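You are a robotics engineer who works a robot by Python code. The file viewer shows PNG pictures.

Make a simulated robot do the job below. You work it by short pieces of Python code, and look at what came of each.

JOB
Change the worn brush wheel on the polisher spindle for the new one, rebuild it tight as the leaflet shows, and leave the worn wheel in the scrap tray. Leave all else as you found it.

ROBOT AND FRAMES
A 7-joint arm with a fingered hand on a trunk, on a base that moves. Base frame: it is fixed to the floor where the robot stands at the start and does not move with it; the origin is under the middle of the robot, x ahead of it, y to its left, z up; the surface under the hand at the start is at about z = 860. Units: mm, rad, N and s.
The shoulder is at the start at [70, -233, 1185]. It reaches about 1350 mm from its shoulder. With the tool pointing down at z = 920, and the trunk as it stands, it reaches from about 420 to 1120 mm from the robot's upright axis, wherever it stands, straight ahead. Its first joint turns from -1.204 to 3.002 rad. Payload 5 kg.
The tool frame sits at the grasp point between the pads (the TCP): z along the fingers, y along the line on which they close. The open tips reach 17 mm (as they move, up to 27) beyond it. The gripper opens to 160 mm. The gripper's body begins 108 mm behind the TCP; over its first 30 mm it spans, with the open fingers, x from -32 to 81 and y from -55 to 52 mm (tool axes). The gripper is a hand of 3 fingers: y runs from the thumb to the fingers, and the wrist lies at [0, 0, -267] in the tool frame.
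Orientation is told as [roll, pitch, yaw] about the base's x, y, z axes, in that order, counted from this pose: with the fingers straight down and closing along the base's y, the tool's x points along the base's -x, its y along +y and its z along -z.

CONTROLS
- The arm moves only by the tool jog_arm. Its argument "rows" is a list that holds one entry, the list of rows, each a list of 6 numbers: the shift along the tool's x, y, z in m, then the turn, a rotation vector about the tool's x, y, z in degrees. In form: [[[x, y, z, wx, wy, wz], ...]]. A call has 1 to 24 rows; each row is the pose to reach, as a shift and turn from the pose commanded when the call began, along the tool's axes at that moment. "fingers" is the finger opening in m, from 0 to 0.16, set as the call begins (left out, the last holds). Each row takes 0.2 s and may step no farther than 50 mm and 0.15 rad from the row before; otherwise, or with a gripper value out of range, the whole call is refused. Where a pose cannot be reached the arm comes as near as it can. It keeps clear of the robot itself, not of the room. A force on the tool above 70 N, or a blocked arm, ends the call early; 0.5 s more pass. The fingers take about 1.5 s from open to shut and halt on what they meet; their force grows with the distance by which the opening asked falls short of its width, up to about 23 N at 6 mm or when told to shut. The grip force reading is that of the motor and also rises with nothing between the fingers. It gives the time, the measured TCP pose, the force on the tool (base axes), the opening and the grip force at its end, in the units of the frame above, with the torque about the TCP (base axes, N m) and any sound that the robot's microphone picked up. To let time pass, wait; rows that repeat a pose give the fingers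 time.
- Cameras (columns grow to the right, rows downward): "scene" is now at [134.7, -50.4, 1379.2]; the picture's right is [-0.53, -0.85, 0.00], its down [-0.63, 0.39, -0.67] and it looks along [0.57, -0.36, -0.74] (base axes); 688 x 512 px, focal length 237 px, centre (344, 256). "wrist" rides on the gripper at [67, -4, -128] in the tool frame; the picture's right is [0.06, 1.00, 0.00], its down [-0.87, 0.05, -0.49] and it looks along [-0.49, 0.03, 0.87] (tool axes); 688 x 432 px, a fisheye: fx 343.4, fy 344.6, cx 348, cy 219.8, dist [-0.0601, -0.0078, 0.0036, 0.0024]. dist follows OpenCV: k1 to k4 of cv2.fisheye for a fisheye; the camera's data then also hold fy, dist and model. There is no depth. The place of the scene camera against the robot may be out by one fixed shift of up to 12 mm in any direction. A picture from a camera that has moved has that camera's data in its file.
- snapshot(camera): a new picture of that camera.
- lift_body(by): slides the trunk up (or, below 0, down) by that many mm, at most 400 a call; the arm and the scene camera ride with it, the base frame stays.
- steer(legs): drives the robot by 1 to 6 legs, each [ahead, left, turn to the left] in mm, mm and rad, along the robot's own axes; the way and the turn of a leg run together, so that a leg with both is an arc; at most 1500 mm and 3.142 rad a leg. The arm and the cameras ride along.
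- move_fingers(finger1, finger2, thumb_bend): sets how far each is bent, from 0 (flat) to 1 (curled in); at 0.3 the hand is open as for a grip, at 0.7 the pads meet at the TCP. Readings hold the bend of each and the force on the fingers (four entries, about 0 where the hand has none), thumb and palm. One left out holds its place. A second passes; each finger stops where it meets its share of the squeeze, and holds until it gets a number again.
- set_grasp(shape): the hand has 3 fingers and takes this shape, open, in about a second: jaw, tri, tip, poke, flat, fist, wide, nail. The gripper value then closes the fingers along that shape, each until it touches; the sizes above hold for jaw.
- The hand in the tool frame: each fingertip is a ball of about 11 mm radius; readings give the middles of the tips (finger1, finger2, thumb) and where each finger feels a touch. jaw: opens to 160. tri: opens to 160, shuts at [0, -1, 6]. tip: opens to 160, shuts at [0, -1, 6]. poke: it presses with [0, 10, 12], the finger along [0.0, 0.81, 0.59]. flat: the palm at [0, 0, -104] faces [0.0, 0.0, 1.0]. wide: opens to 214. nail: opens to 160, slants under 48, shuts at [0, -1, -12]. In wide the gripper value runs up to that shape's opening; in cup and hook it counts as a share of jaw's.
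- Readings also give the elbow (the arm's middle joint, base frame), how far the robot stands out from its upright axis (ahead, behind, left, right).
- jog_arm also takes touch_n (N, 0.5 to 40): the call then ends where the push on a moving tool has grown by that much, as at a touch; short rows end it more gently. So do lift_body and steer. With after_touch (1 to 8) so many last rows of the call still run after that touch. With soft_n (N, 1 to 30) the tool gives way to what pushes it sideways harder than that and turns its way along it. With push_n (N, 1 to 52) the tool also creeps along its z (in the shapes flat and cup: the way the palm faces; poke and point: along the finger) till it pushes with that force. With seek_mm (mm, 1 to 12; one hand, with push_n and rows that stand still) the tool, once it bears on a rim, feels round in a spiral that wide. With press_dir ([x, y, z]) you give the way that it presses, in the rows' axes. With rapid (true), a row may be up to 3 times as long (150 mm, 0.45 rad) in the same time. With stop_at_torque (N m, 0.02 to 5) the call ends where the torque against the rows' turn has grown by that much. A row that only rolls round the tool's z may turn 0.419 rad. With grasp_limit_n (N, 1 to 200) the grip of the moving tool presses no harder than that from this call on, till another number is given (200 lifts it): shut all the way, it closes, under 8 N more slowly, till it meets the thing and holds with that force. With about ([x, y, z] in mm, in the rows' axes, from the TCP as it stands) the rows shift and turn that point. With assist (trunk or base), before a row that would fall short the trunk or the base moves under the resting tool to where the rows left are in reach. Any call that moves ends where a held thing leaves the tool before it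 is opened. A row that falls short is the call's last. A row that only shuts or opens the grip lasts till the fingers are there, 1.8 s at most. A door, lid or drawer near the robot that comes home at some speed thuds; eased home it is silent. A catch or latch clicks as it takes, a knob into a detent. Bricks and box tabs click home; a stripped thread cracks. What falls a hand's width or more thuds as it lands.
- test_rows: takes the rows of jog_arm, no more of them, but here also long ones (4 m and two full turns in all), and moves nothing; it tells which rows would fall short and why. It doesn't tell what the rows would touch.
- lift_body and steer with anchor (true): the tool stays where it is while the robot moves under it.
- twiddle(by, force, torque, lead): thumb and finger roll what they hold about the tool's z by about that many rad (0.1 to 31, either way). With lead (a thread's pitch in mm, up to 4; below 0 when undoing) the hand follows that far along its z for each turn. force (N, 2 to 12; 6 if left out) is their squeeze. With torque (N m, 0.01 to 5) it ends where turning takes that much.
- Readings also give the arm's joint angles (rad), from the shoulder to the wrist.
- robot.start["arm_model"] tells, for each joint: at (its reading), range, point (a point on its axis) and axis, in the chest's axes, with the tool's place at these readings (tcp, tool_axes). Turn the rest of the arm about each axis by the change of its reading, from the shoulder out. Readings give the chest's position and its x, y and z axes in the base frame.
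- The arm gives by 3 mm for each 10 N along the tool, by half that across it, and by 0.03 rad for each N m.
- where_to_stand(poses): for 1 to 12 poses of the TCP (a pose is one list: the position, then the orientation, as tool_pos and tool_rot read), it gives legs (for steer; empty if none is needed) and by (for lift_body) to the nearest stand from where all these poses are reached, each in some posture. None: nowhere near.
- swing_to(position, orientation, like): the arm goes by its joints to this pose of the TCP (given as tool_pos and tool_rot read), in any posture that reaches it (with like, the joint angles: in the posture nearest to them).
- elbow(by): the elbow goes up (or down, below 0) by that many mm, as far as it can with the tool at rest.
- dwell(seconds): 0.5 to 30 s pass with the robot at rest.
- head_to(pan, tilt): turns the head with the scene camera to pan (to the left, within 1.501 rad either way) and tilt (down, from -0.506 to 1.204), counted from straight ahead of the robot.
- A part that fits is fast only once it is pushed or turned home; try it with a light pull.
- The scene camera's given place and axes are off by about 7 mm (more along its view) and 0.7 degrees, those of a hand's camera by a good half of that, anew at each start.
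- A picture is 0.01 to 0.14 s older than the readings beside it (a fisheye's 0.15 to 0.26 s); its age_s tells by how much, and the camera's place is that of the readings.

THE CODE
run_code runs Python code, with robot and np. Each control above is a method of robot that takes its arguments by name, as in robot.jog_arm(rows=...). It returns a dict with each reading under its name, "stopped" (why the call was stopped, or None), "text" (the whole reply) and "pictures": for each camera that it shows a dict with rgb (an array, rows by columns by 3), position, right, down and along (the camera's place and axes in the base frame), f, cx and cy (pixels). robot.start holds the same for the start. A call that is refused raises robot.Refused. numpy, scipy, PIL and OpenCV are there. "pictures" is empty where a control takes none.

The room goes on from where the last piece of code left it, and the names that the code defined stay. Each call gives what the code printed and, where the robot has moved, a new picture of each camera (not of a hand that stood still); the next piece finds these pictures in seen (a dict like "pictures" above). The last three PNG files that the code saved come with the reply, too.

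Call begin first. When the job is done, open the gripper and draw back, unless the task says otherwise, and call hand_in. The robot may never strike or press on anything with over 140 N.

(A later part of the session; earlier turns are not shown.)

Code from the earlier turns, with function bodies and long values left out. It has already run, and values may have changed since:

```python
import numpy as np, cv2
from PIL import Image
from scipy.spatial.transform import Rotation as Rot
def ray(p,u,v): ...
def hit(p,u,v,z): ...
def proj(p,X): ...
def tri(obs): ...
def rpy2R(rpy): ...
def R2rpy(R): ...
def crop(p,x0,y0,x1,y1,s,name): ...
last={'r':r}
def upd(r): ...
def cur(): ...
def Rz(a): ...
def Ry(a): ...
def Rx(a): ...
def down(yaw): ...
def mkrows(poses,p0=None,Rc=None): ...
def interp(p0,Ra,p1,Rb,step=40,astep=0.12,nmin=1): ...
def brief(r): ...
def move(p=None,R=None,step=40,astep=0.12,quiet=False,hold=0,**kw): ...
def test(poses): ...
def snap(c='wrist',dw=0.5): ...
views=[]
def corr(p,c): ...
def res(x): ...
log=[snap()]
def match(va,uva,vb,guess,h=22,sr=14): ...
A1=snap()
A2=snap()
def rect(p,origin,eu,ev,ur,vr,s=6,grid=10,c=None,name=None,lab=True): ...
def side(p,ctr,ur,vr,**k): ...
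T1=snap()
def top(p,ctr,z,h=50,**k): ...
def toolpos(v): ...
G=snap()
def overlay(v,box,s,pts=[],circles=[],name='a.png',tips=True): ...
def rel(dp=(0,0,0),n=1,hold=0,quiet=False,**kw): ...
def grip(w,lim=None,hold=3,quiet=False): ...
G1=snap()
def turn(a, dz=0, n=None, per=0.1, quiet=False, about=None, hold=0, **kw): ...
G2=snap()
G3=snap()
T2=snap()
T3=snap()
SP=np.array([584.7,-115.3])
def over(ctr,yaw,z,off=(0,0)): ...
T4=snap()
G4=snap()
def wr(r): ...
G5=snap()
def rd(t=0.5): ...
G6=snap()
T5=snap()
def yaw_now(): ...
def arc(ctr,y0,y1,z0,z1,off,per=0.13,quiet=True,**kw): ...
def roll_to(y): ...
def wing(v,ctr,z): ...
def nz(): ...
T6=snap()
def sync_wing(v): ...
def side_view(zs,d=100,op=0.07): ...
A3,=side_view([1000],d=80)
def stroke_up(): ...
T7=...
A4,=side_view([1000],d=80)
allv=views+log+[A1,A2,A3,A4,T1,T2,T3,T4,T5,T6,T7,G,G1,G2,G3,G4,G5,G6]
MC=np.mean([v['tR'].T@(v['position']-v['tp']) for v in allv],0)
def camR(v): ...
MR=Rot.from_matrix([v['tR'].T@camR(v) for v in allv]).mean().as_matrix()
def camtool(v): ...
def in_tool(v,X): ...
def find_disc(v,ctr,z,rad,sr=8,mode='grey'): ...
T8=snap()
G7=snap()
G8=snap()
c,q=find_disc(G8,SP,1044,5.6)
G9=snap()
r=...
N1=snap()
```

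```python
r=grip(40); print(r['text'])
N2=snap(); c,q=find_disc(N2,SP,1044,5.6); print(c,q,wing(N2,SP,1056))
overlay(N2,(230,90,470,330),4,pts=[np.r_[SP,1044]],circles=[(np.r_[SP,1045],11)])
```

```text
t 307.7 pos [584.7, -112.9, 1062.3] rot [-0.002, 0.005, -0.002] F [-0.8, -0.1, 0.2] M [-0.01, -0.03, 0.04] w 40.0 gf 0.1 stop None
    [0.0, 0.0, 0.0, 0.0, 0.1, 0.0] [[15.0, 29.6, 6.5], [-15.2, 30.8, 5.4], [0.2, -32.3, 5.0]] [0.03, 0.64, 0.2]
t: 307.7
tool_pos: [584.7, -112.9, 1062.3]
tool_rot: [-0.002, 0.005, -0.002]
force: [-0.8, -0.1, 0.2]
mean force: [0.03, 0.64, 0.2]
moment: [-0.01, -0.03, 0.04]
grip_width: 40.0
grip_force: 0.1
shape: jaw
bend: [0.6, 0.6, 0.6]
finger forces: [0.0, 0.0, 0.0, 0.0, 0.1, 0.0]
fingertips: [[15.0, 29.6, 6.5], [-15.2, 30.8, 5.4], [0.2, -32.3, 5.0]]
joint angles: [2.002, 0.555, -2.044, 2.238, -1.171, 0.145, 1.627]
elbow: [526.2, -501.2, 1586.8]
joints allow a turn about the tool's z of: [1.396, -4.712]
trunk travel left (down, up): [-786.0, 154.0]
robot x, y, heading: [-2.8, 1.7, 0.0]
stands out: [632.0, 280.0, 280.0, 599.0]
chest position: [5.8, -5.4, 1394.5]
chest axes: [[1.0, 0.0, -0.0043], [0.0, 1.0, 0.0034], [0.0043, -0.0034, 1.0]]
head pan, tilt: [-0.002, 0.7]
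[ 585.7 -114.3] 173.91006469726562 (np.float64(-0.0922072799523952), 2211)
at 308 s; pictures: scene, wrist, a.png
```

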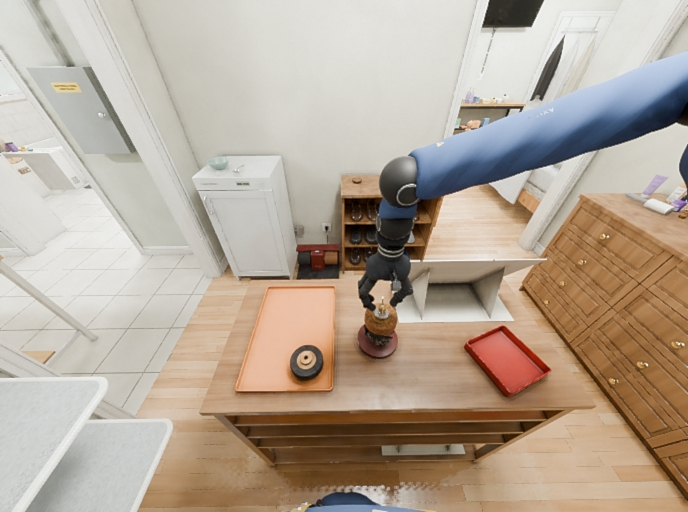

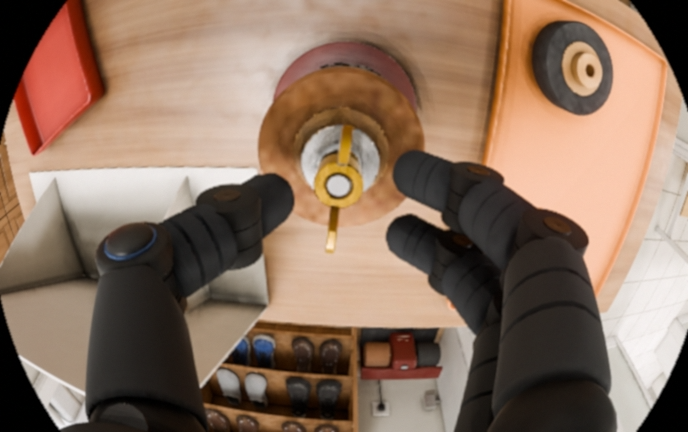

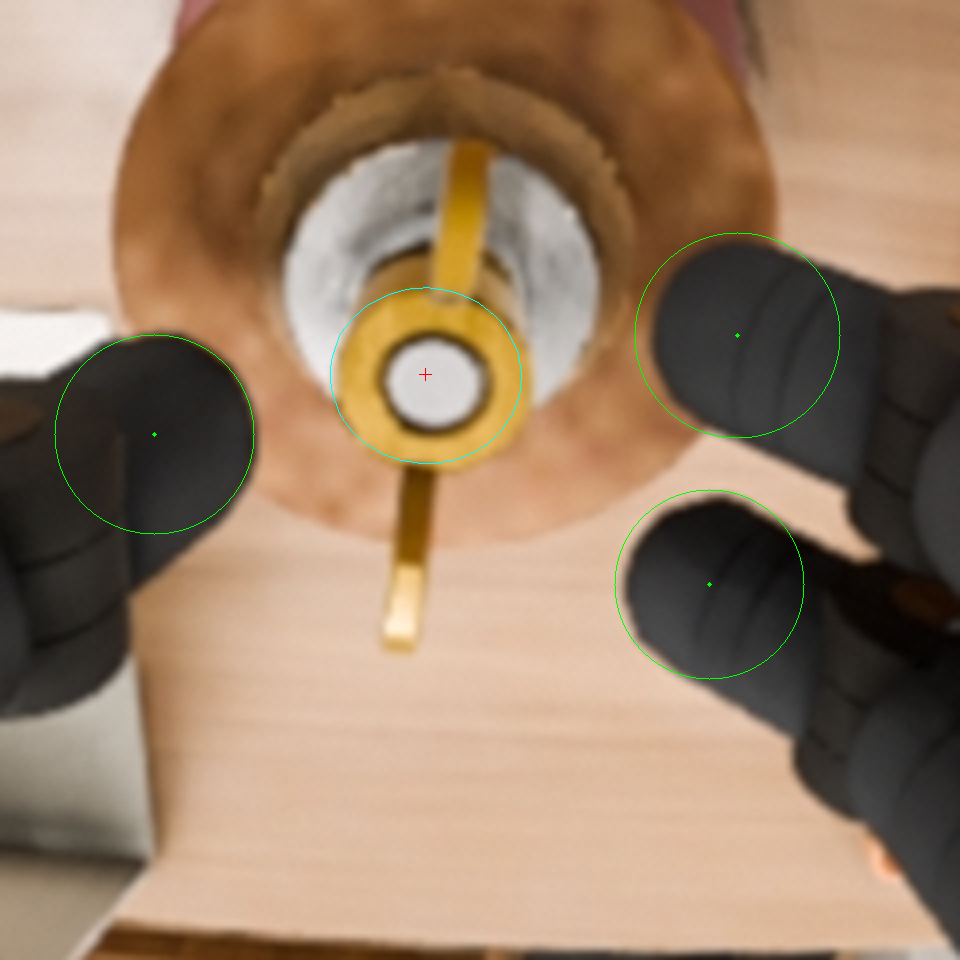

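```python
move(np.r_[SP+[-40,60],1130],down(0))
tl=[]
for sh in ('tri','tip','nail','jaw'):
    r=upd(robot.set_grasp(shape=sh)); print(sh,r['grip_width'],r['fingertips'])
    for w in (100,45,36,22):
        r=grip(w,quiet=True); print('  ',w,r['grip_width'],r['fingertips'])
    tl.append(snap()['rgb'][90:432,130:560])
Image.fromarray(np.vstack([np.hstack(tl[:2]),np.hstack(tl[2:])])).resize((1290,1026)).save('a.png')
```

```text
t 309.4 pos [543.9, -59.3, 1125.7] rot [-0.004, 0.0, -0.003] F [-0.8, -0.7, -0.2] M [0.02, 0.01, -0.02] w 40.0 gf 0.0 stop None
tri 159.1 [[15.2, 88.1, 7.7], [-15.4, 87.5, 6.9], [0.0, -89.9, 5.4]]
   100 99.1 [[14.4, 60.0, 6.1], [-15.1, 60.5, 7.5], [-0.1, -61.5, 4.7]]
   45 44.0 [[15.5, 32.2, 6.1], [-14.7, 32.7, 6.1], [0.1, -34.1, 4.8]]
   36 36.6 [[14.0, 29.4, 6.8], [-15.2, 29.1, 7.3], [-0.2, -29.9, 4.7]]
   22 21.5 [[15.3, 21.7, 6.2], [-15.3, 21.2, 6.4], [-0.1, -21.9, 5.7]]
tip 159.2 [[14.2, 86.3, 7.3], [-14.3, 85.3, 7.9], [0.1, -88.5, 5.7]]
   100 98.5 [[14.3, 59.1, 6.0], [-15.1, 60.1, 6.0], [-0.1, -61.6, 4.4]]
   45 46.1 [[15.1, 33.3, 5.9], [-14.9, 31.7, 5.5], [-0.1, -34.6, 4.1]]
   36 35.5 [[14.9, 29.6, 6.2], [-15.3, 29.0, 7.0], [0.6, -30.1, 5.1]]
   22 21.0 [[15.1, 21.2, 6.2], [-14.6, 21.5, 7.7], [0.0, -22.7, 4.9]]
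nail 159.1 [[14.9, 84.8, 8.2], [-14.7, 87.3, 8.3], [-0.4, -88.9, 5.6]]
   100 99.4 [[14.6, 60.3, 5.6], [-14.4, 59.6, 6.2], [-0.4, -61.8, 5.5]]
   45 43.2 [[15.3, 33.2, -12.2], [-15.3, 32.7, -12.0], [-0.1, -34.2, -12.9]]
   36 35.8 [[14.7, 28.8, -12.7], [-14.8, 28.3, -12.1], [0.2, -29.0, -12.9]]
   22 22.8 [[15.7, 21.7, -11.2], [-15.3, 22.9, -12.3], [0.0, -23.2, -13.3]]
jaw 157.6 [[15.7, 84.5, 7.4], [-15.4, 83.7, 7.8], [-0.3, -89.8, 6.3]]
   100 100.1 [[14.9, 60.3, 5.8], [-14.5, 59.6, 5.5], [0.1, -61.6, 5.1]]
   45 46.1 [[15.2, 32.3, 6.0], [-15.8, 33.0, 6.3], [0.1, -33.6, 4.9]]
   36 35.8 [[15.6, 27.3, 6.2], [-15.0, 27.9, 5.1], [-0.4, -29.4, 5.9]]
   22 23.1 [[16.0, 21.3, 6.6], [-14.9, 21.9, 6.3], [0.3, -23.2, 3.5]]
at 343 s; pictures: scene, wrist, a.png
```

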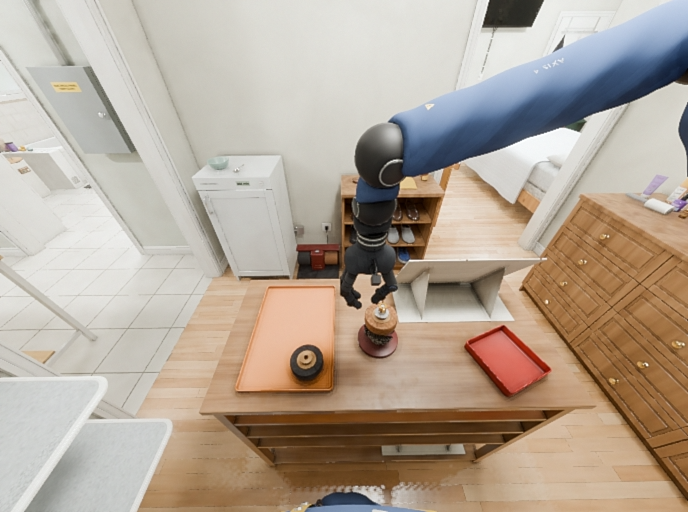

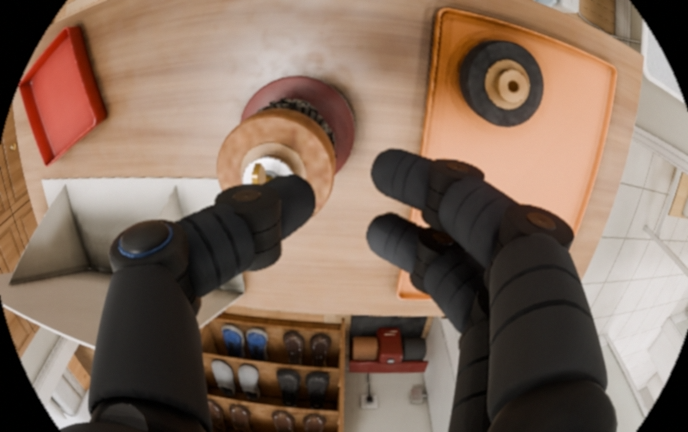

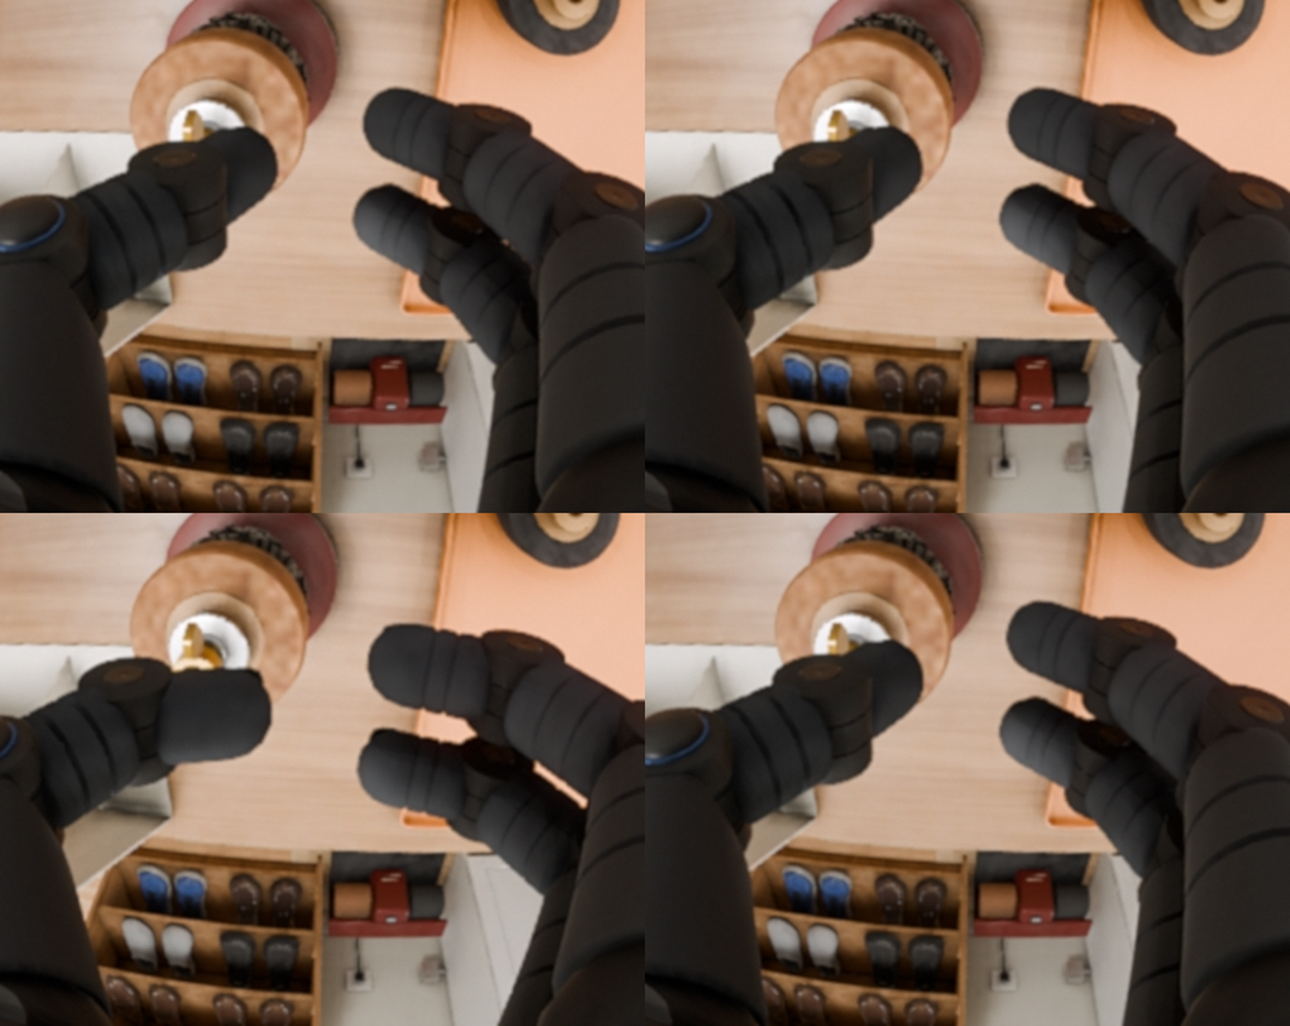

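```python
SP=np.array([585.1,-115.0])
grip(45,quiet=True)
move(*over(SP,-0.09,1085,(0,-33.6)),quiet=True)
move(*over(SP,-0.09,1067,(0,-33.6)),step=10,touch_n=3)
for k in range(2):
    r=rel((0,0,-14),n=14,touch_n=1.5); r=rd(); print(r.get('touch'))
    v=snap(); tp=toolpos(v); print(tp, [None if t is None else tp+v['tR']@np.array(t) for t in v['r'].get('touch',[])])
    rel((0,0,6),quiet=True)
rel((0,0,25),quiet=True)
```

```text
t 346.1 pos [591.4, -83.1, 1066.6] rot [0.003, -0.002, -0.089] F [-0.1, 0.3, -0.7] M [0.01, 0.01, 0.02] w 45.0 gf 0.0 stop None
t 348.0 pos [588.7, -83.4, 1063.3] rot [0.001, -0.002, -0.089] F [-0.9, -0.2, 3.0] M [-0.09, 0.02, 0.03] w 43.7 gf 0.0 stop stopped in row 7: the force on the tool changed by as much as was asked; the commanded pose now lies on the row's line, as far along as the tool got
  yaw -0.086 z 1063.3 Ftool [ 0.8 -0.2 -2.4] Taxis 0.03 ff [0.0, 0.0, 0.0, 0.0, 2.6, 0.0] tips [[15.3, 32.9, 6.0], [-15.0, 33.2, 6.8], [-0.3, -34.2, 5.2]] stop None
[None, None, [-0.5, -38.3, 17.0]]
[ 591.037  -82.672 1061.981] [None, None, array([ 592.761, -118.565, 1049.617])]
t 351.4 pos [590.2, -84.4, 1063.2] rot [0.001, -0.001, -0.087] F [-0.3, -0.3, -0.8] M [0.03, 0.02, -0.03] w 43.8 gf 0.0 stop stopped in row 6: the force on the tool changed by as much as was asked; the commanded pose now lies on the row's line, as far along as the tool got
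  yaw -0.087 z 1062.9 Ftool [-0.2 -0.2 -0.2] Taxis -0.01 ff [0.1, 0.1, 0.1, 0.0, 1.6, 0.1] tips [[15.3, 32.9, 6.0], [-15.0, 33.2, 6.8], [-0.7, -33.6, 5.4]] stop None
[None, None, [0.6, -38.7, 18.0]]
[ 591.061  -83.834 1062.669] []
at 354 s; pictures: scene, wrist
```

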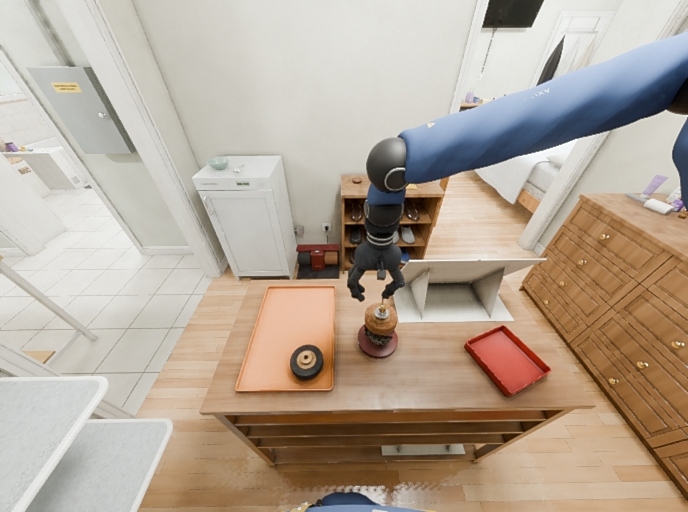

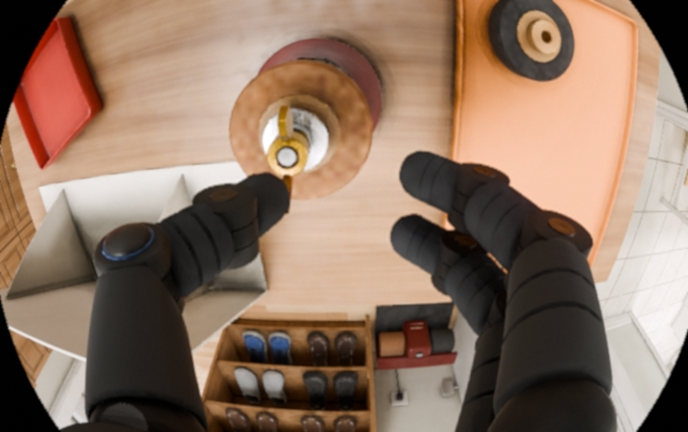

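```python
move([640,130,1100],down(0),quiet=True)
r=upd(robot.set_grasp(shape='nail')); grip(34,quiet=True)
move([680,130,900],down(0))
r=rel((0,0,-48),n=24,touch_n=2); r=rd(); print(r['text'])
v=snap(); print(toolpos(v))
crop(v,200,90,500,330,4,'a.png')
sc=robot.snapshot(camera='scene')['pictures']['scene']; u=proj(sc,toolpos(v))[0].astype(int)
crop(sc,u[0]-45,u[1]-60,u[0]+45,u[1]+20,10,'b.png')
```

```text
t 361.0 pos [683.7, 127.3, 903.4] rot [-0.004, 0.001, 0.006] F [-0.9, 0.0, -0.5] M [0.01, 0.0, 0.0] w 33.3 gf 0.1 stop None
t 365.8 pos [680.6, 128.3, 862.6] rot [-0.002, -0.001, 0.004] F [0.6, -0.6, 1.0] M [-0.02, -0.01, 0.0] w 33.3 gf 0.1 stop stopped in row 21: the force on the tool changed by as much as was asked; the commanded pose now lies on the row's line, as far along as the tool got
  yaw 0.004 z 862.6 Ftool [ 0.2 -0.4 -0.3] Taxis 0.03 ff [0.1, 0.2, 0.1, 0.0, 0.5, 0.1] tips [[14.6, 27.0, -11.7], [-15.1, 26.7, -11.8], [-0.3, -29.4, -13.3]] stop None
t: 366.3
tool_pos: [680.7, 128.3, 862.6]
tool_rot: [-0.002, -0.001, 0.004]
force: [0.8, -0.2, 0.0]
mean force: [-0.23, -0.41, 0.29]
moment: [0.01, -0.01, 0.01]
grip_width: 33.3
grip_force: 0.2
shape: nail
bend: [0.67, 0.67, 0.52]
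finger forces: [0.1, 0.2, 0.1, 0.0, 0.5, 0.1]
fingertips: [[14.6, 27.0, -11.7], [-15.1, 26.7, -11.8], [-0.3, -29.4, -13.3]]
touch: [-, -, [0.4, -29.5, 0.1]]
joint angles: [1.689, 0.065, -2.105, 1.686, -1.037, 0.054, 1.602]
elbow: [628.6, -236.7, 1441.3]
trunk travel left (down, up): [-784.0, 156.0]
robot x, y, heading: [-2.8, 1.7, 0.0]
stands out: [729.0, 280.0, 280.0, 324.0]
chest position: [7.5, -2.6, 1392.8]
chest axes: [[1.0, 0.0, -0.005], [0.0, 1.0, 0.0014], [0.005, -0.0014, 1.0]]
head pan, tilt: [-0.002, 0.7]
[681.126 128.441 862.462]
at 367 s; pictures: scene, wrist, a.png, b.png
```

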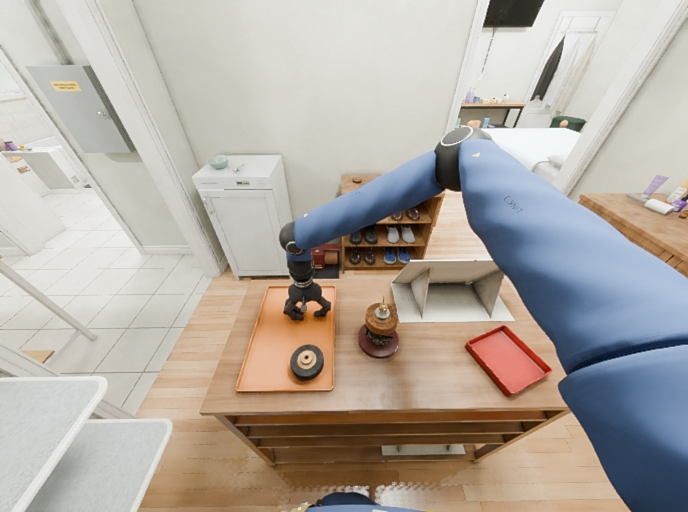

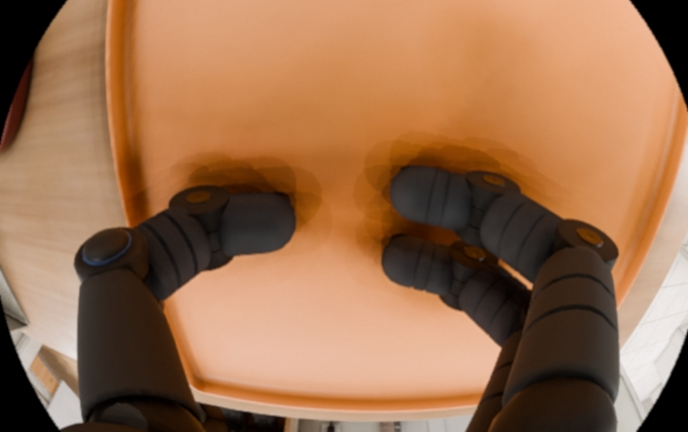

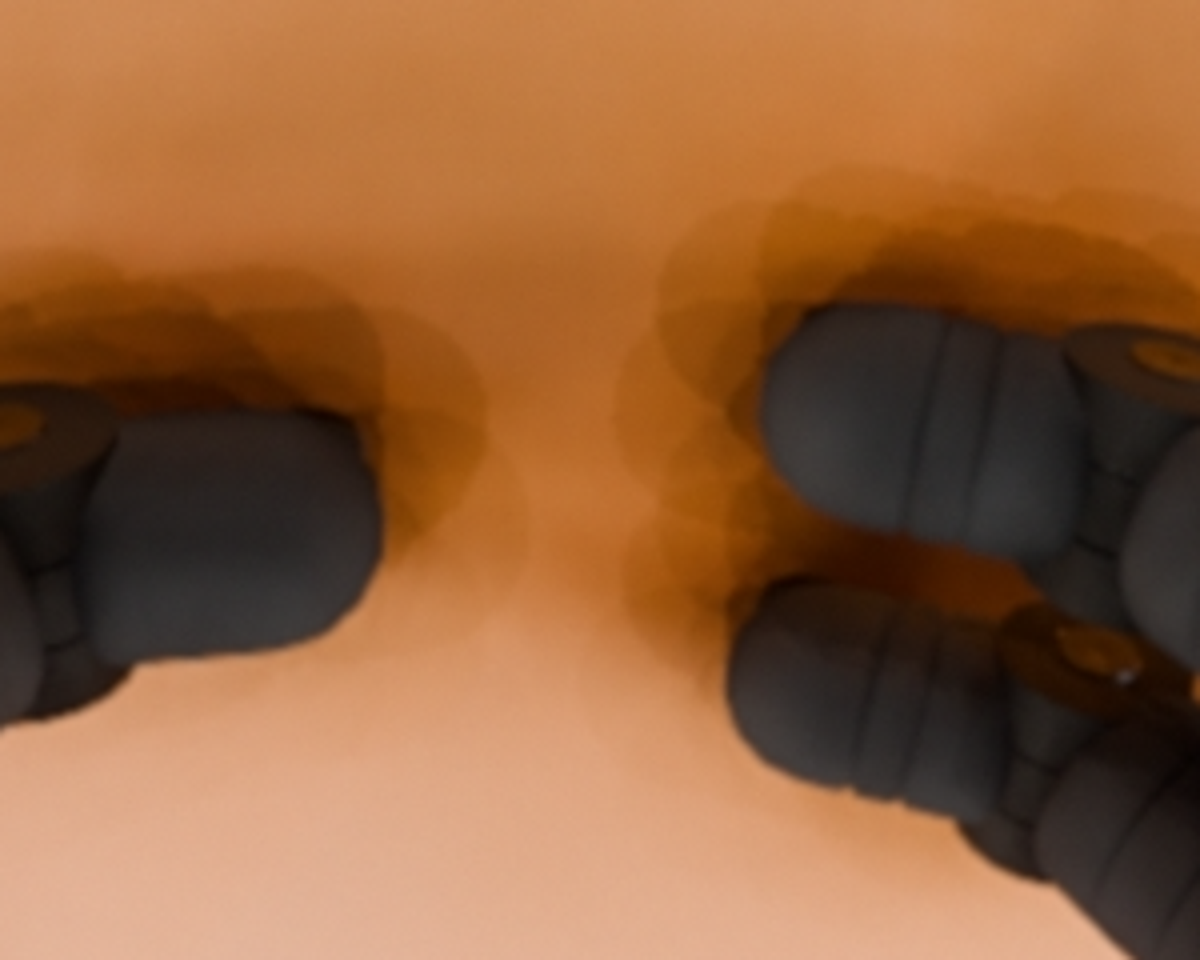

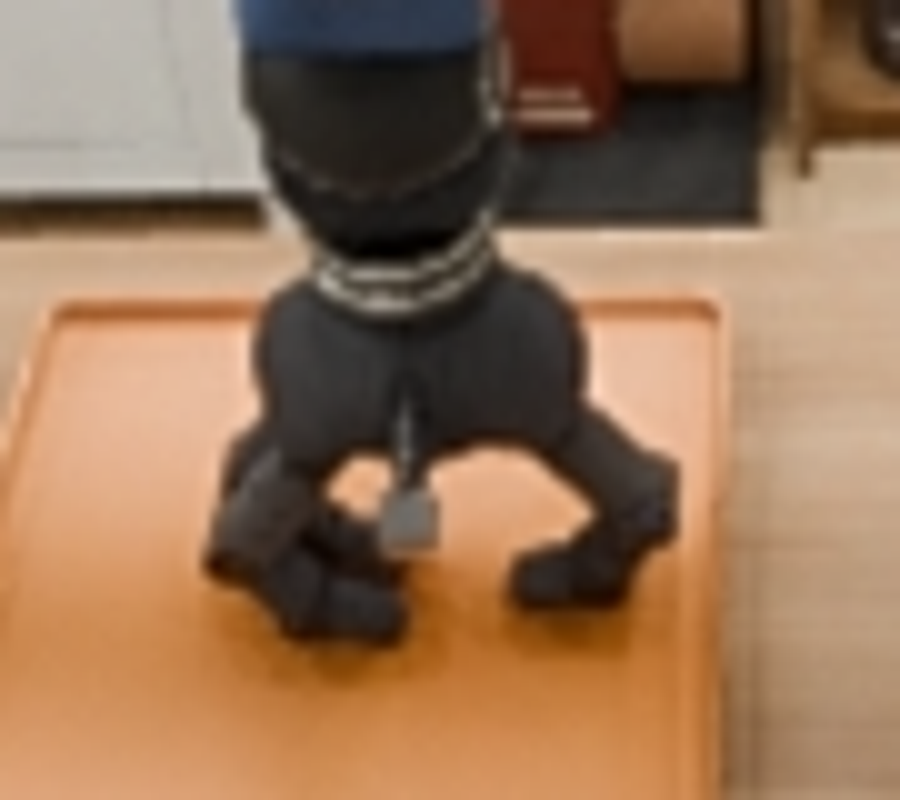

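```python
rel((0,0,40),n=2,quiet=True)
move([640,100,1100],down(0),quiet=True)
move(*over(SP,-0.09,1080),quiet=True,fingers=0.036)
T9=snap(); c,q=find_disc(T9,SP,1044.5,5.6); w_,_=wing(T9,SP,1056); print(c,q,w_)
move(*over(SP,w_,1033),step=8,touch_n=3)
N3=snap(); c,q=find_disc(N3,SP,1044.5,5.6); print(c,in_tool(N3,np.r_[c,1044.5]),toolpos(N3))
overlay(N3,(230,110,470,350),4,pts=[np.r_[c,1044.5]],circles=[(np.r_[c,1045],11)])
```

```text
[ 583.267 -116.833] 147.34156799316406 -0.15111255640827936
t 373.8 pos [584.2, -114.0, 1031.9] rot [-0.008, 0.005, -0.153] F [0.3, 0.4, 0.4] M [-0.02, 0.01, 0.02] w 35.2 gf 0.1 stop None
[ 585.1   -115.167] [ -0.492  -1.383 -12.023] [ 584.285 -114.064 1032.25 ]
at 374 s; pictures: scene, wrist, a.png
```

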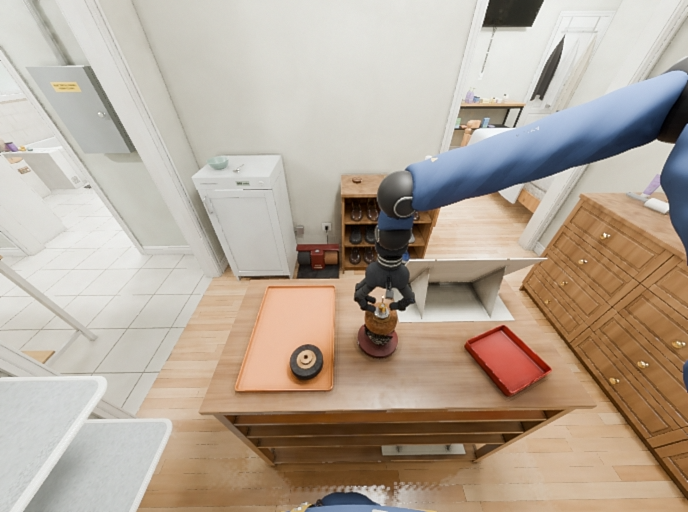

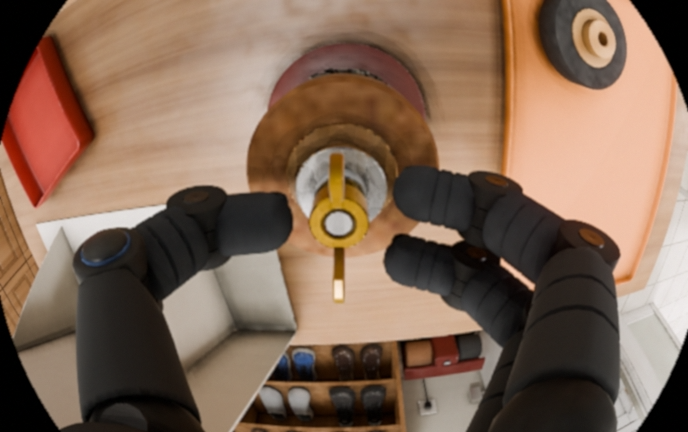

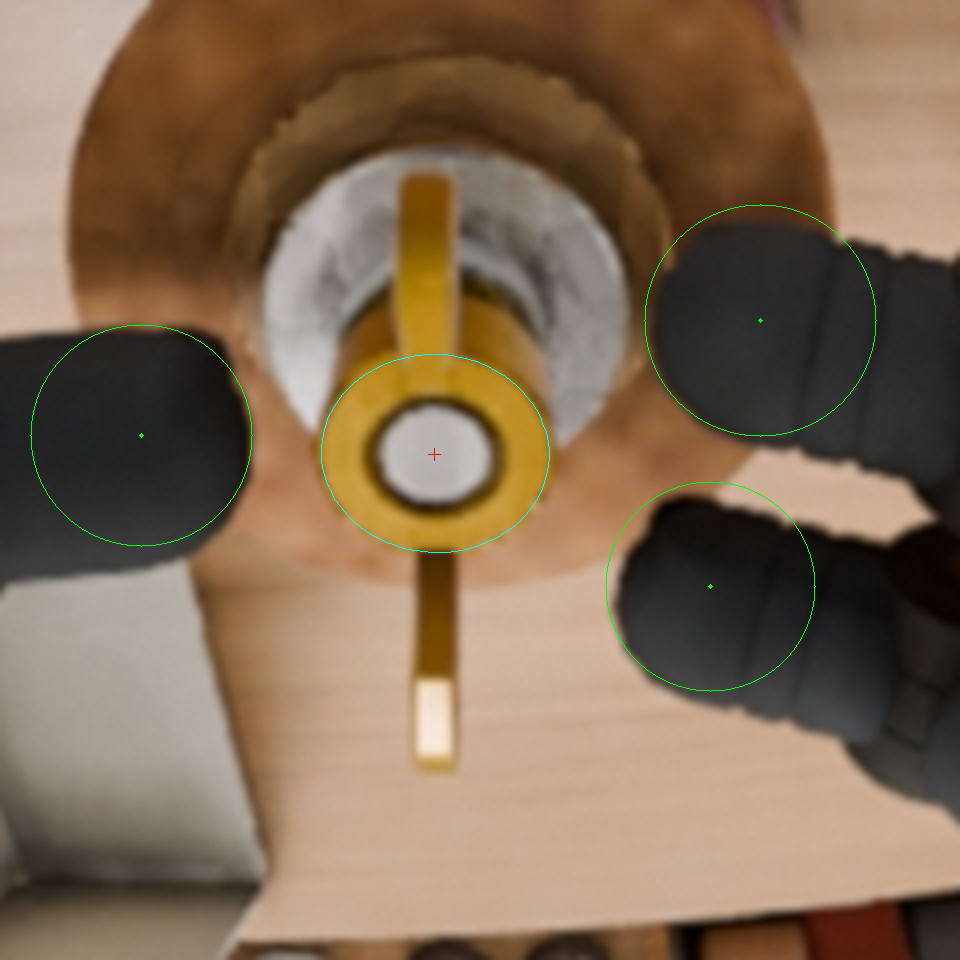

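```python
r=grip(0,8,hold=5); r=rd(1.5); print(r.get('touch'))
r=rd(1.0); print(r.get('touch'))
N4=snap()
overlay(N4,(230,110,470,350),4,pts=[np.r_[c,1044.5]],circles=[(np.r_[c,1045],11)],tips=False)
```

```text
t 376.6 pos [583.5, -113.8, 1032.0] rot [-0.008, 0.005, -0.153] F [-1.0, -0.1, 0.3] M [0.0, -0.01, 0.02] w 10.6 gf 6.7 stop None
    [2.7, 3.5, 0.1, 0.0, 4.6, 0.0] [[14.5, 13.4, -11.5], [-15.2, 13.5, -11.8], [0.2, -21.7, -12.8]] [0.05, 0.39, 0.27]
  yaw -0.153 z 1032.0 Ftool [ 0.6  0.8 -0.2] Taxis 0.03 ff [3.3, 4.4, 0.1, 0.0, 5.8, 0.1] tips [[14.5, 13.4, -11.5], [-14.8, 13.1, -11.1], [0.2, -21.7, -12.8]] stop None
[[8.6, 5.3, -4.5], [-9.4, 6.7, -3.8], [-0.4, -12.2, -12.3]]
  yaw -0.153 z 1032.0 Ftool [ 0.6  1.4 -0.1] Taxis -0.00 ff [3.4, 4.5, 0.1, 0.0, 5.8, 0.0] tips [[14.5, 13.4, -11.5], [-14.8, 13.1, -11.1], [0.2, -21.7, -12.8]] stop None
[[9.0, 6.2, -5.3], [-9.1, 6.6, -4.4], [-1.5, -12.3, -11.5]]
at 380 s; pictures: scene, wrist, a.png
```

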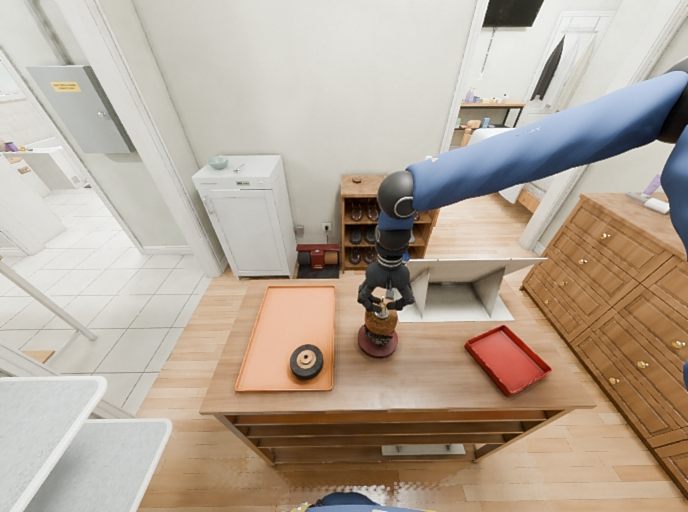

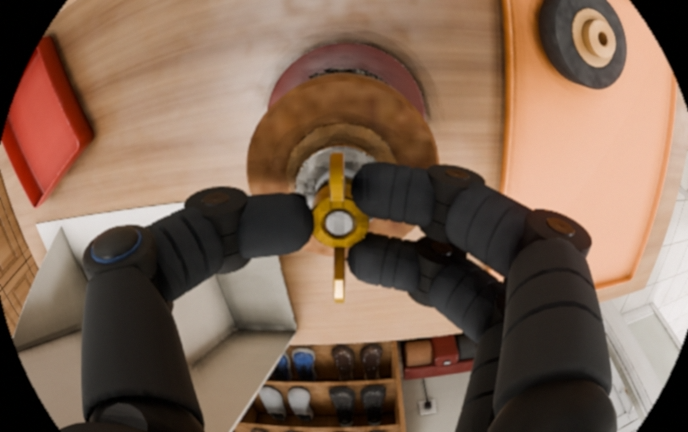

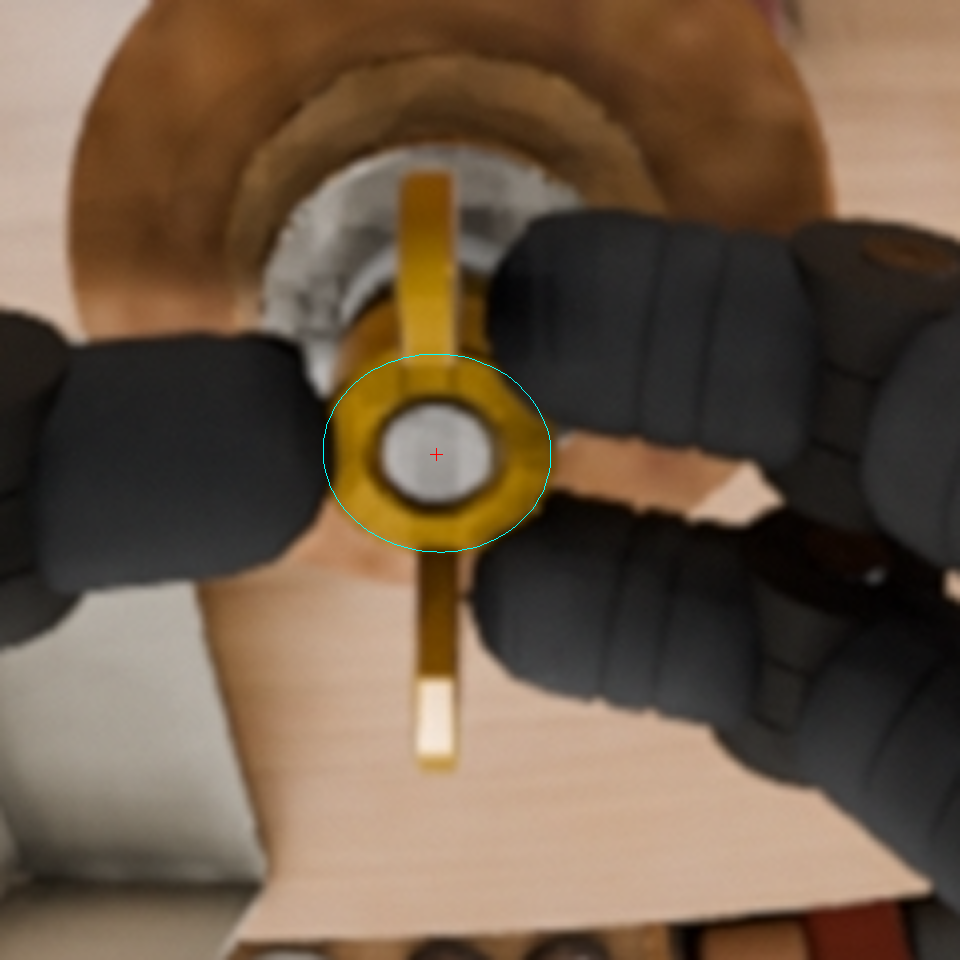

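```python
grip(36,quiet=True)
rel((0,0,70),n=4,quiet=True)
r=upd(robot.set_grasp(shape='jaw')); grip(125,quiet=True)
move(*over(SP,0,1100),quiet=True)
T10=snap(); c,q=find_disc(T10,SP,1044.5,5.6); print(c,q,wing(T10,SP,1056))
r=move(*over(SP,0,991),step=12,touch_n=3)
B0=snap(); c,q=find_disc(B0,SP,1044.5,5.6); print(c,q,in_tool(B0,np.r_[c,985]),toolpos(B0))
overlay(B0,(150,60,540,400),3,pts=[np.r_[c,1044.5]],circles=[(np.r_[c,1045],11),(np.r_[c,999],50.5)])
```

```text
[ 584.767 -113.667] 117.16085052490234 (np.float64(-0.08301282569799784), 1614)
t 391.4 pos [586.3, -112.3, 989.7] rot [0.0, 0.0, -0.004] F [0.0, 0.3, 0.0] M [-0.02, 0.02, -0.02] w 123.5 gf 0.1 stop None
[ 585.267 -115.167] 197.1295166015625 [ 2.54  -2.847  4.146] [ 586.93  -112.351  989.433]
at 392 s; pictures: scene, wrist, a.png
```

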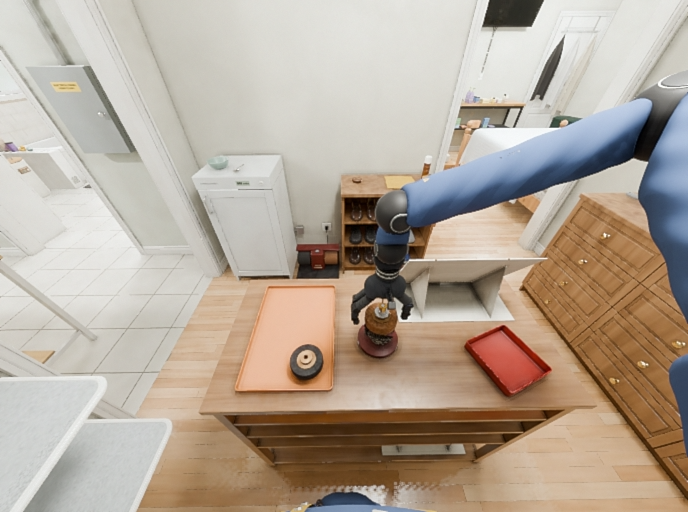

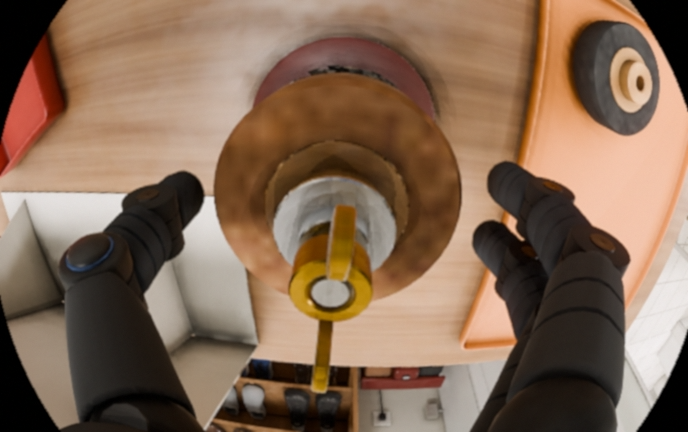

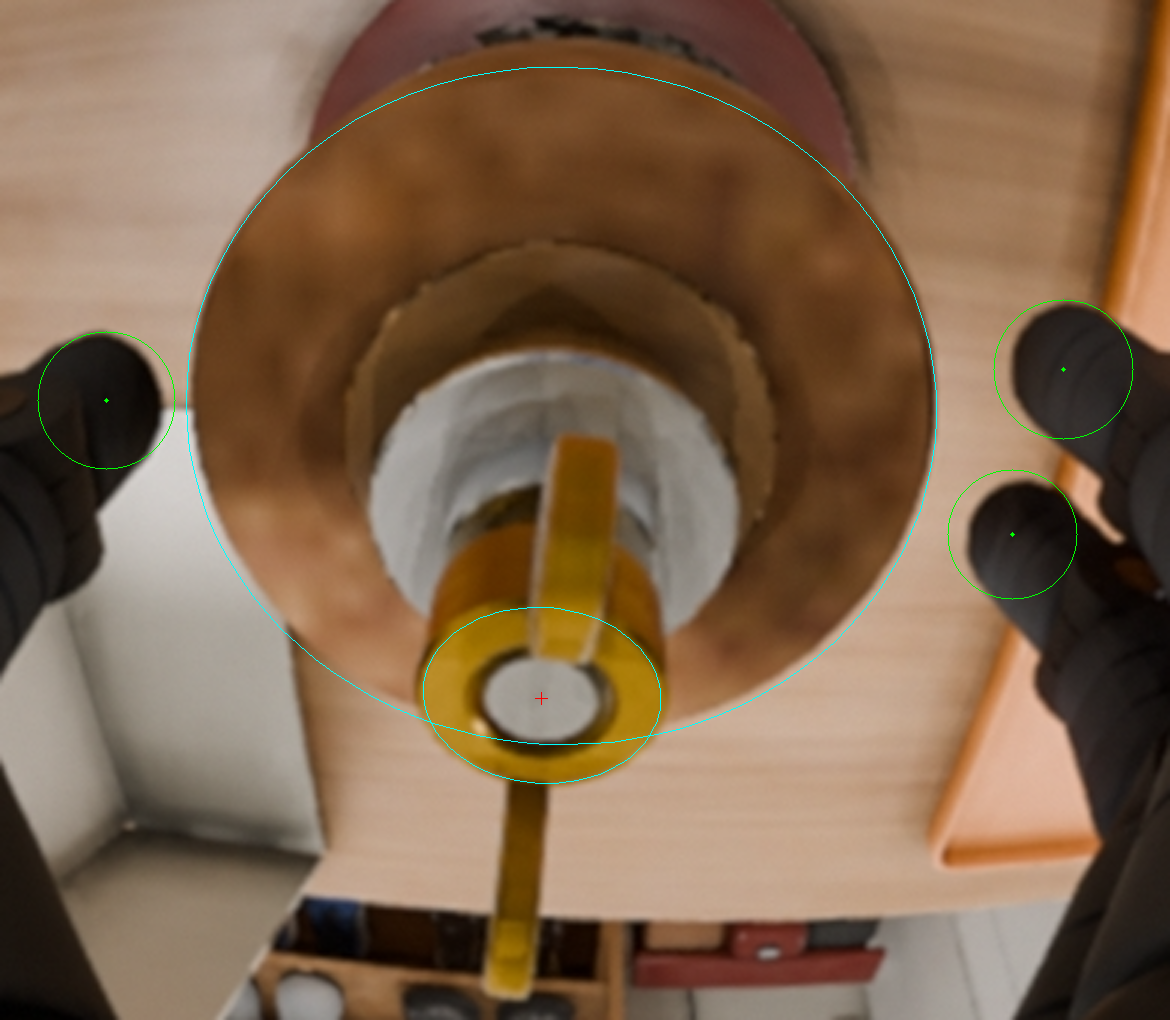

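```python
rel((-2.3,-2.8,1.5),quiet=True)
B1=snap(); c,q=find_disc(B1,SP,1044.5,5.6); print(c,in_tool(B1,np.r_[c,985]),toolpos(B1))
r=grip(0,18,hold=5); r=rd(1.5); print(r.get('touch'))
for i in range(3):
    r=rel((0,0,4),n=2,touch_n=6,quiet=True); rd()
    if r['stopped']: print(r['stopped']); break
B2=snap()
crop(B2,150,60,540,400,3,'a.png')
```

```text
[ 585.267 -115.667] [ 0.26  -0.104  6.095] [ 584.08  -115.501  991.533]
t 395.5 pos [582.6, -115.3, 992.0] rot [0.0, 0.0, -0.004] F [0.3, 1.7, -0.6] M [0.0, -0.02, 0.02] w 88.7 gf 17.5 stop None
    [9.6, 9.0, 0.1, 0.0, 16.7, 0.0] [[15.1, 54.0, 6.0], [-15.3, 53.5, 6.5], [0.4, -59.9, 4.6]] [-0.18, 0.77, 0.08]
  yaw -0.004 z 991.9 Ftool [-0.4  1.9 -0.4] Taxis 0.02 ff [9.7, 9.0, 0.0, 0.0, 16.6, 0.1] tips [[15.1, 54.0, 6.0], [-15.3, 53.5, 6.5], [0.4, -59.9, 4.6]] stop None
[[12.9, 45.5, 5.6], [-12.5, 44.4, 6.0], [1.0, -50.8, 3.6]]
  yaw -0.004 z 995.1 Ftool [-1.4  3.1  2.1] Taxis -0.02 ff [9.9, 9.5, 0.1, 0.1, 16.2, 0.1] tips [[15.1, 54.0, 6.0], [-15.3, 53.5, 6.5], [0.8, -59.1, 4.6]] stop None
  yaw -0.004 z 999.9 Ftool [-3.2  4.   3.2] Taxis -0.00 ff [10.2, 10.0, 0.1, 0.0, 16.2, 0.0] tips [[15.1, 54.0, 6.0], [-15.3, 53.5, 6.5], [0.8, -59.1, 4.6]] stop None
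  yaw -0.004 z 1000.1 Ftool [-1.9  2.   1.4] Taxis 0.02 ff [9.5, 9.3, 0.1, 0.0, 17.1, 0.1] tips [[15.1, 54.0, 6.0], [-15.5, 54.0, 7.2], [0.8, -59.1, 4.6]] stop None
stopped in row 2: the force on the tool changed by as much as was asked; the commanded pose now lies on the row's line, as far along as the tool got
at 402 s; pictures: scene, wrist, a.png
```

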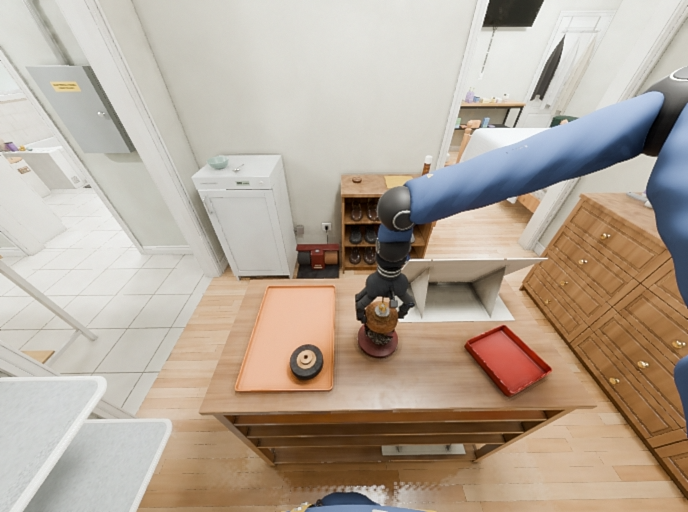

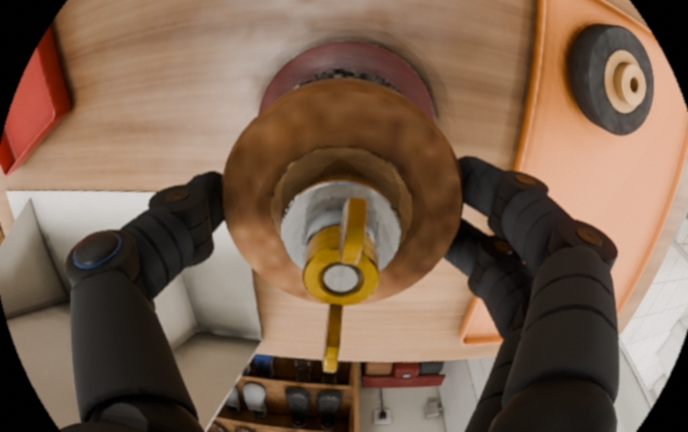

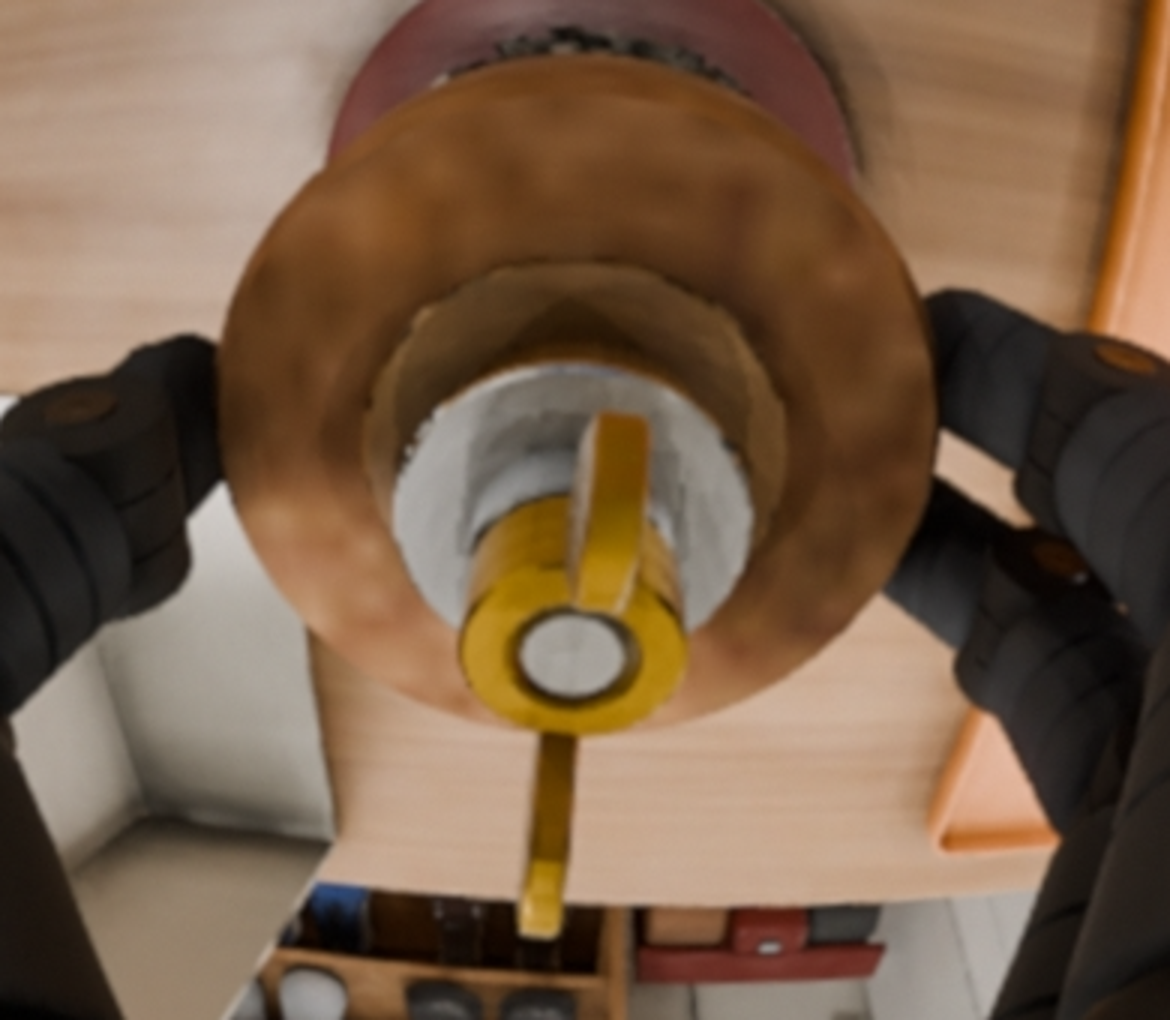

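```python
def null_side(k=0.25,thr=1.2,dz=0,t=0.5):
    F=np.array(last['r'].get('mean force',last['r']['force'])); d=np.array([F[0],F[1],0])*k
    if np.hypot(F[0],F[1])<thr: d*=0
    d[2]=dz
    return d
r=rel(null_side(dz=1.0),quiet=True); r=rd()
print(wing(B2,SP,1056))
for i in range(3):
    turn(0.15,dz=0.2,n=2,quiet=True); r=rd()
    B3=snap(); print(wing(B3,SP,1056))
crop(B3,150,60,540,400,3,'a.png')
```

```text
yaw -0.004 z 999.2 Ftool [-1.3  1.5  2.8] Taxis -0.03 ff [9.7, 9.1, 0.0, 0.1, 17.2, 0.0] tips [[15.1, 54.0, 6.0], [-15.5, 54.0, 7.2], [0.8, -59.1, 4.6]] stop None
(np.float64(-0.04501346854514909), 5861)
  yaw 0.152 z 1000.8 Ftool [-0.8  3.2  2.3] Taxis -0.04 ff [10.4, 9.9, 0.2, 0.1, 16.4, 0.0] tips [[15.1, 54.0, 6.0], [-15.5, 54.0, 7.2], [0.8, -59.1, 4.6]] stop None
(np.float64(0.10788788670441729), 5960)
  yaw 0.300 z 1000.4 Ftool [0.3 1.5 2.1] Taxis 0.03 ff [9.9, 9.2, 0.0, 0.0, 17.2, 0.1] tips [[15.1, 54.0, 6.0], [-15.5, 54.0, 7.2], [0.8, -59.1, 4.6]] stop None
(np.float64(0.2503932004641589), 5868)
  yaw 0.448 z 999.9 Ftool [0.2 1.3 2.2] Taxis -0.00 ff [9.9, 9.1, 0.0, 0.0, 17.0, 0.0] tips [[15.1, 54.0, 6.0], [-15.5, 54.0, 7.2], [0.8, -59.1, 4.6]] stop None
(np.float64(0.4020812929995383), 5460)
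at 408 s; pictures: scene, wrist, a.png
```

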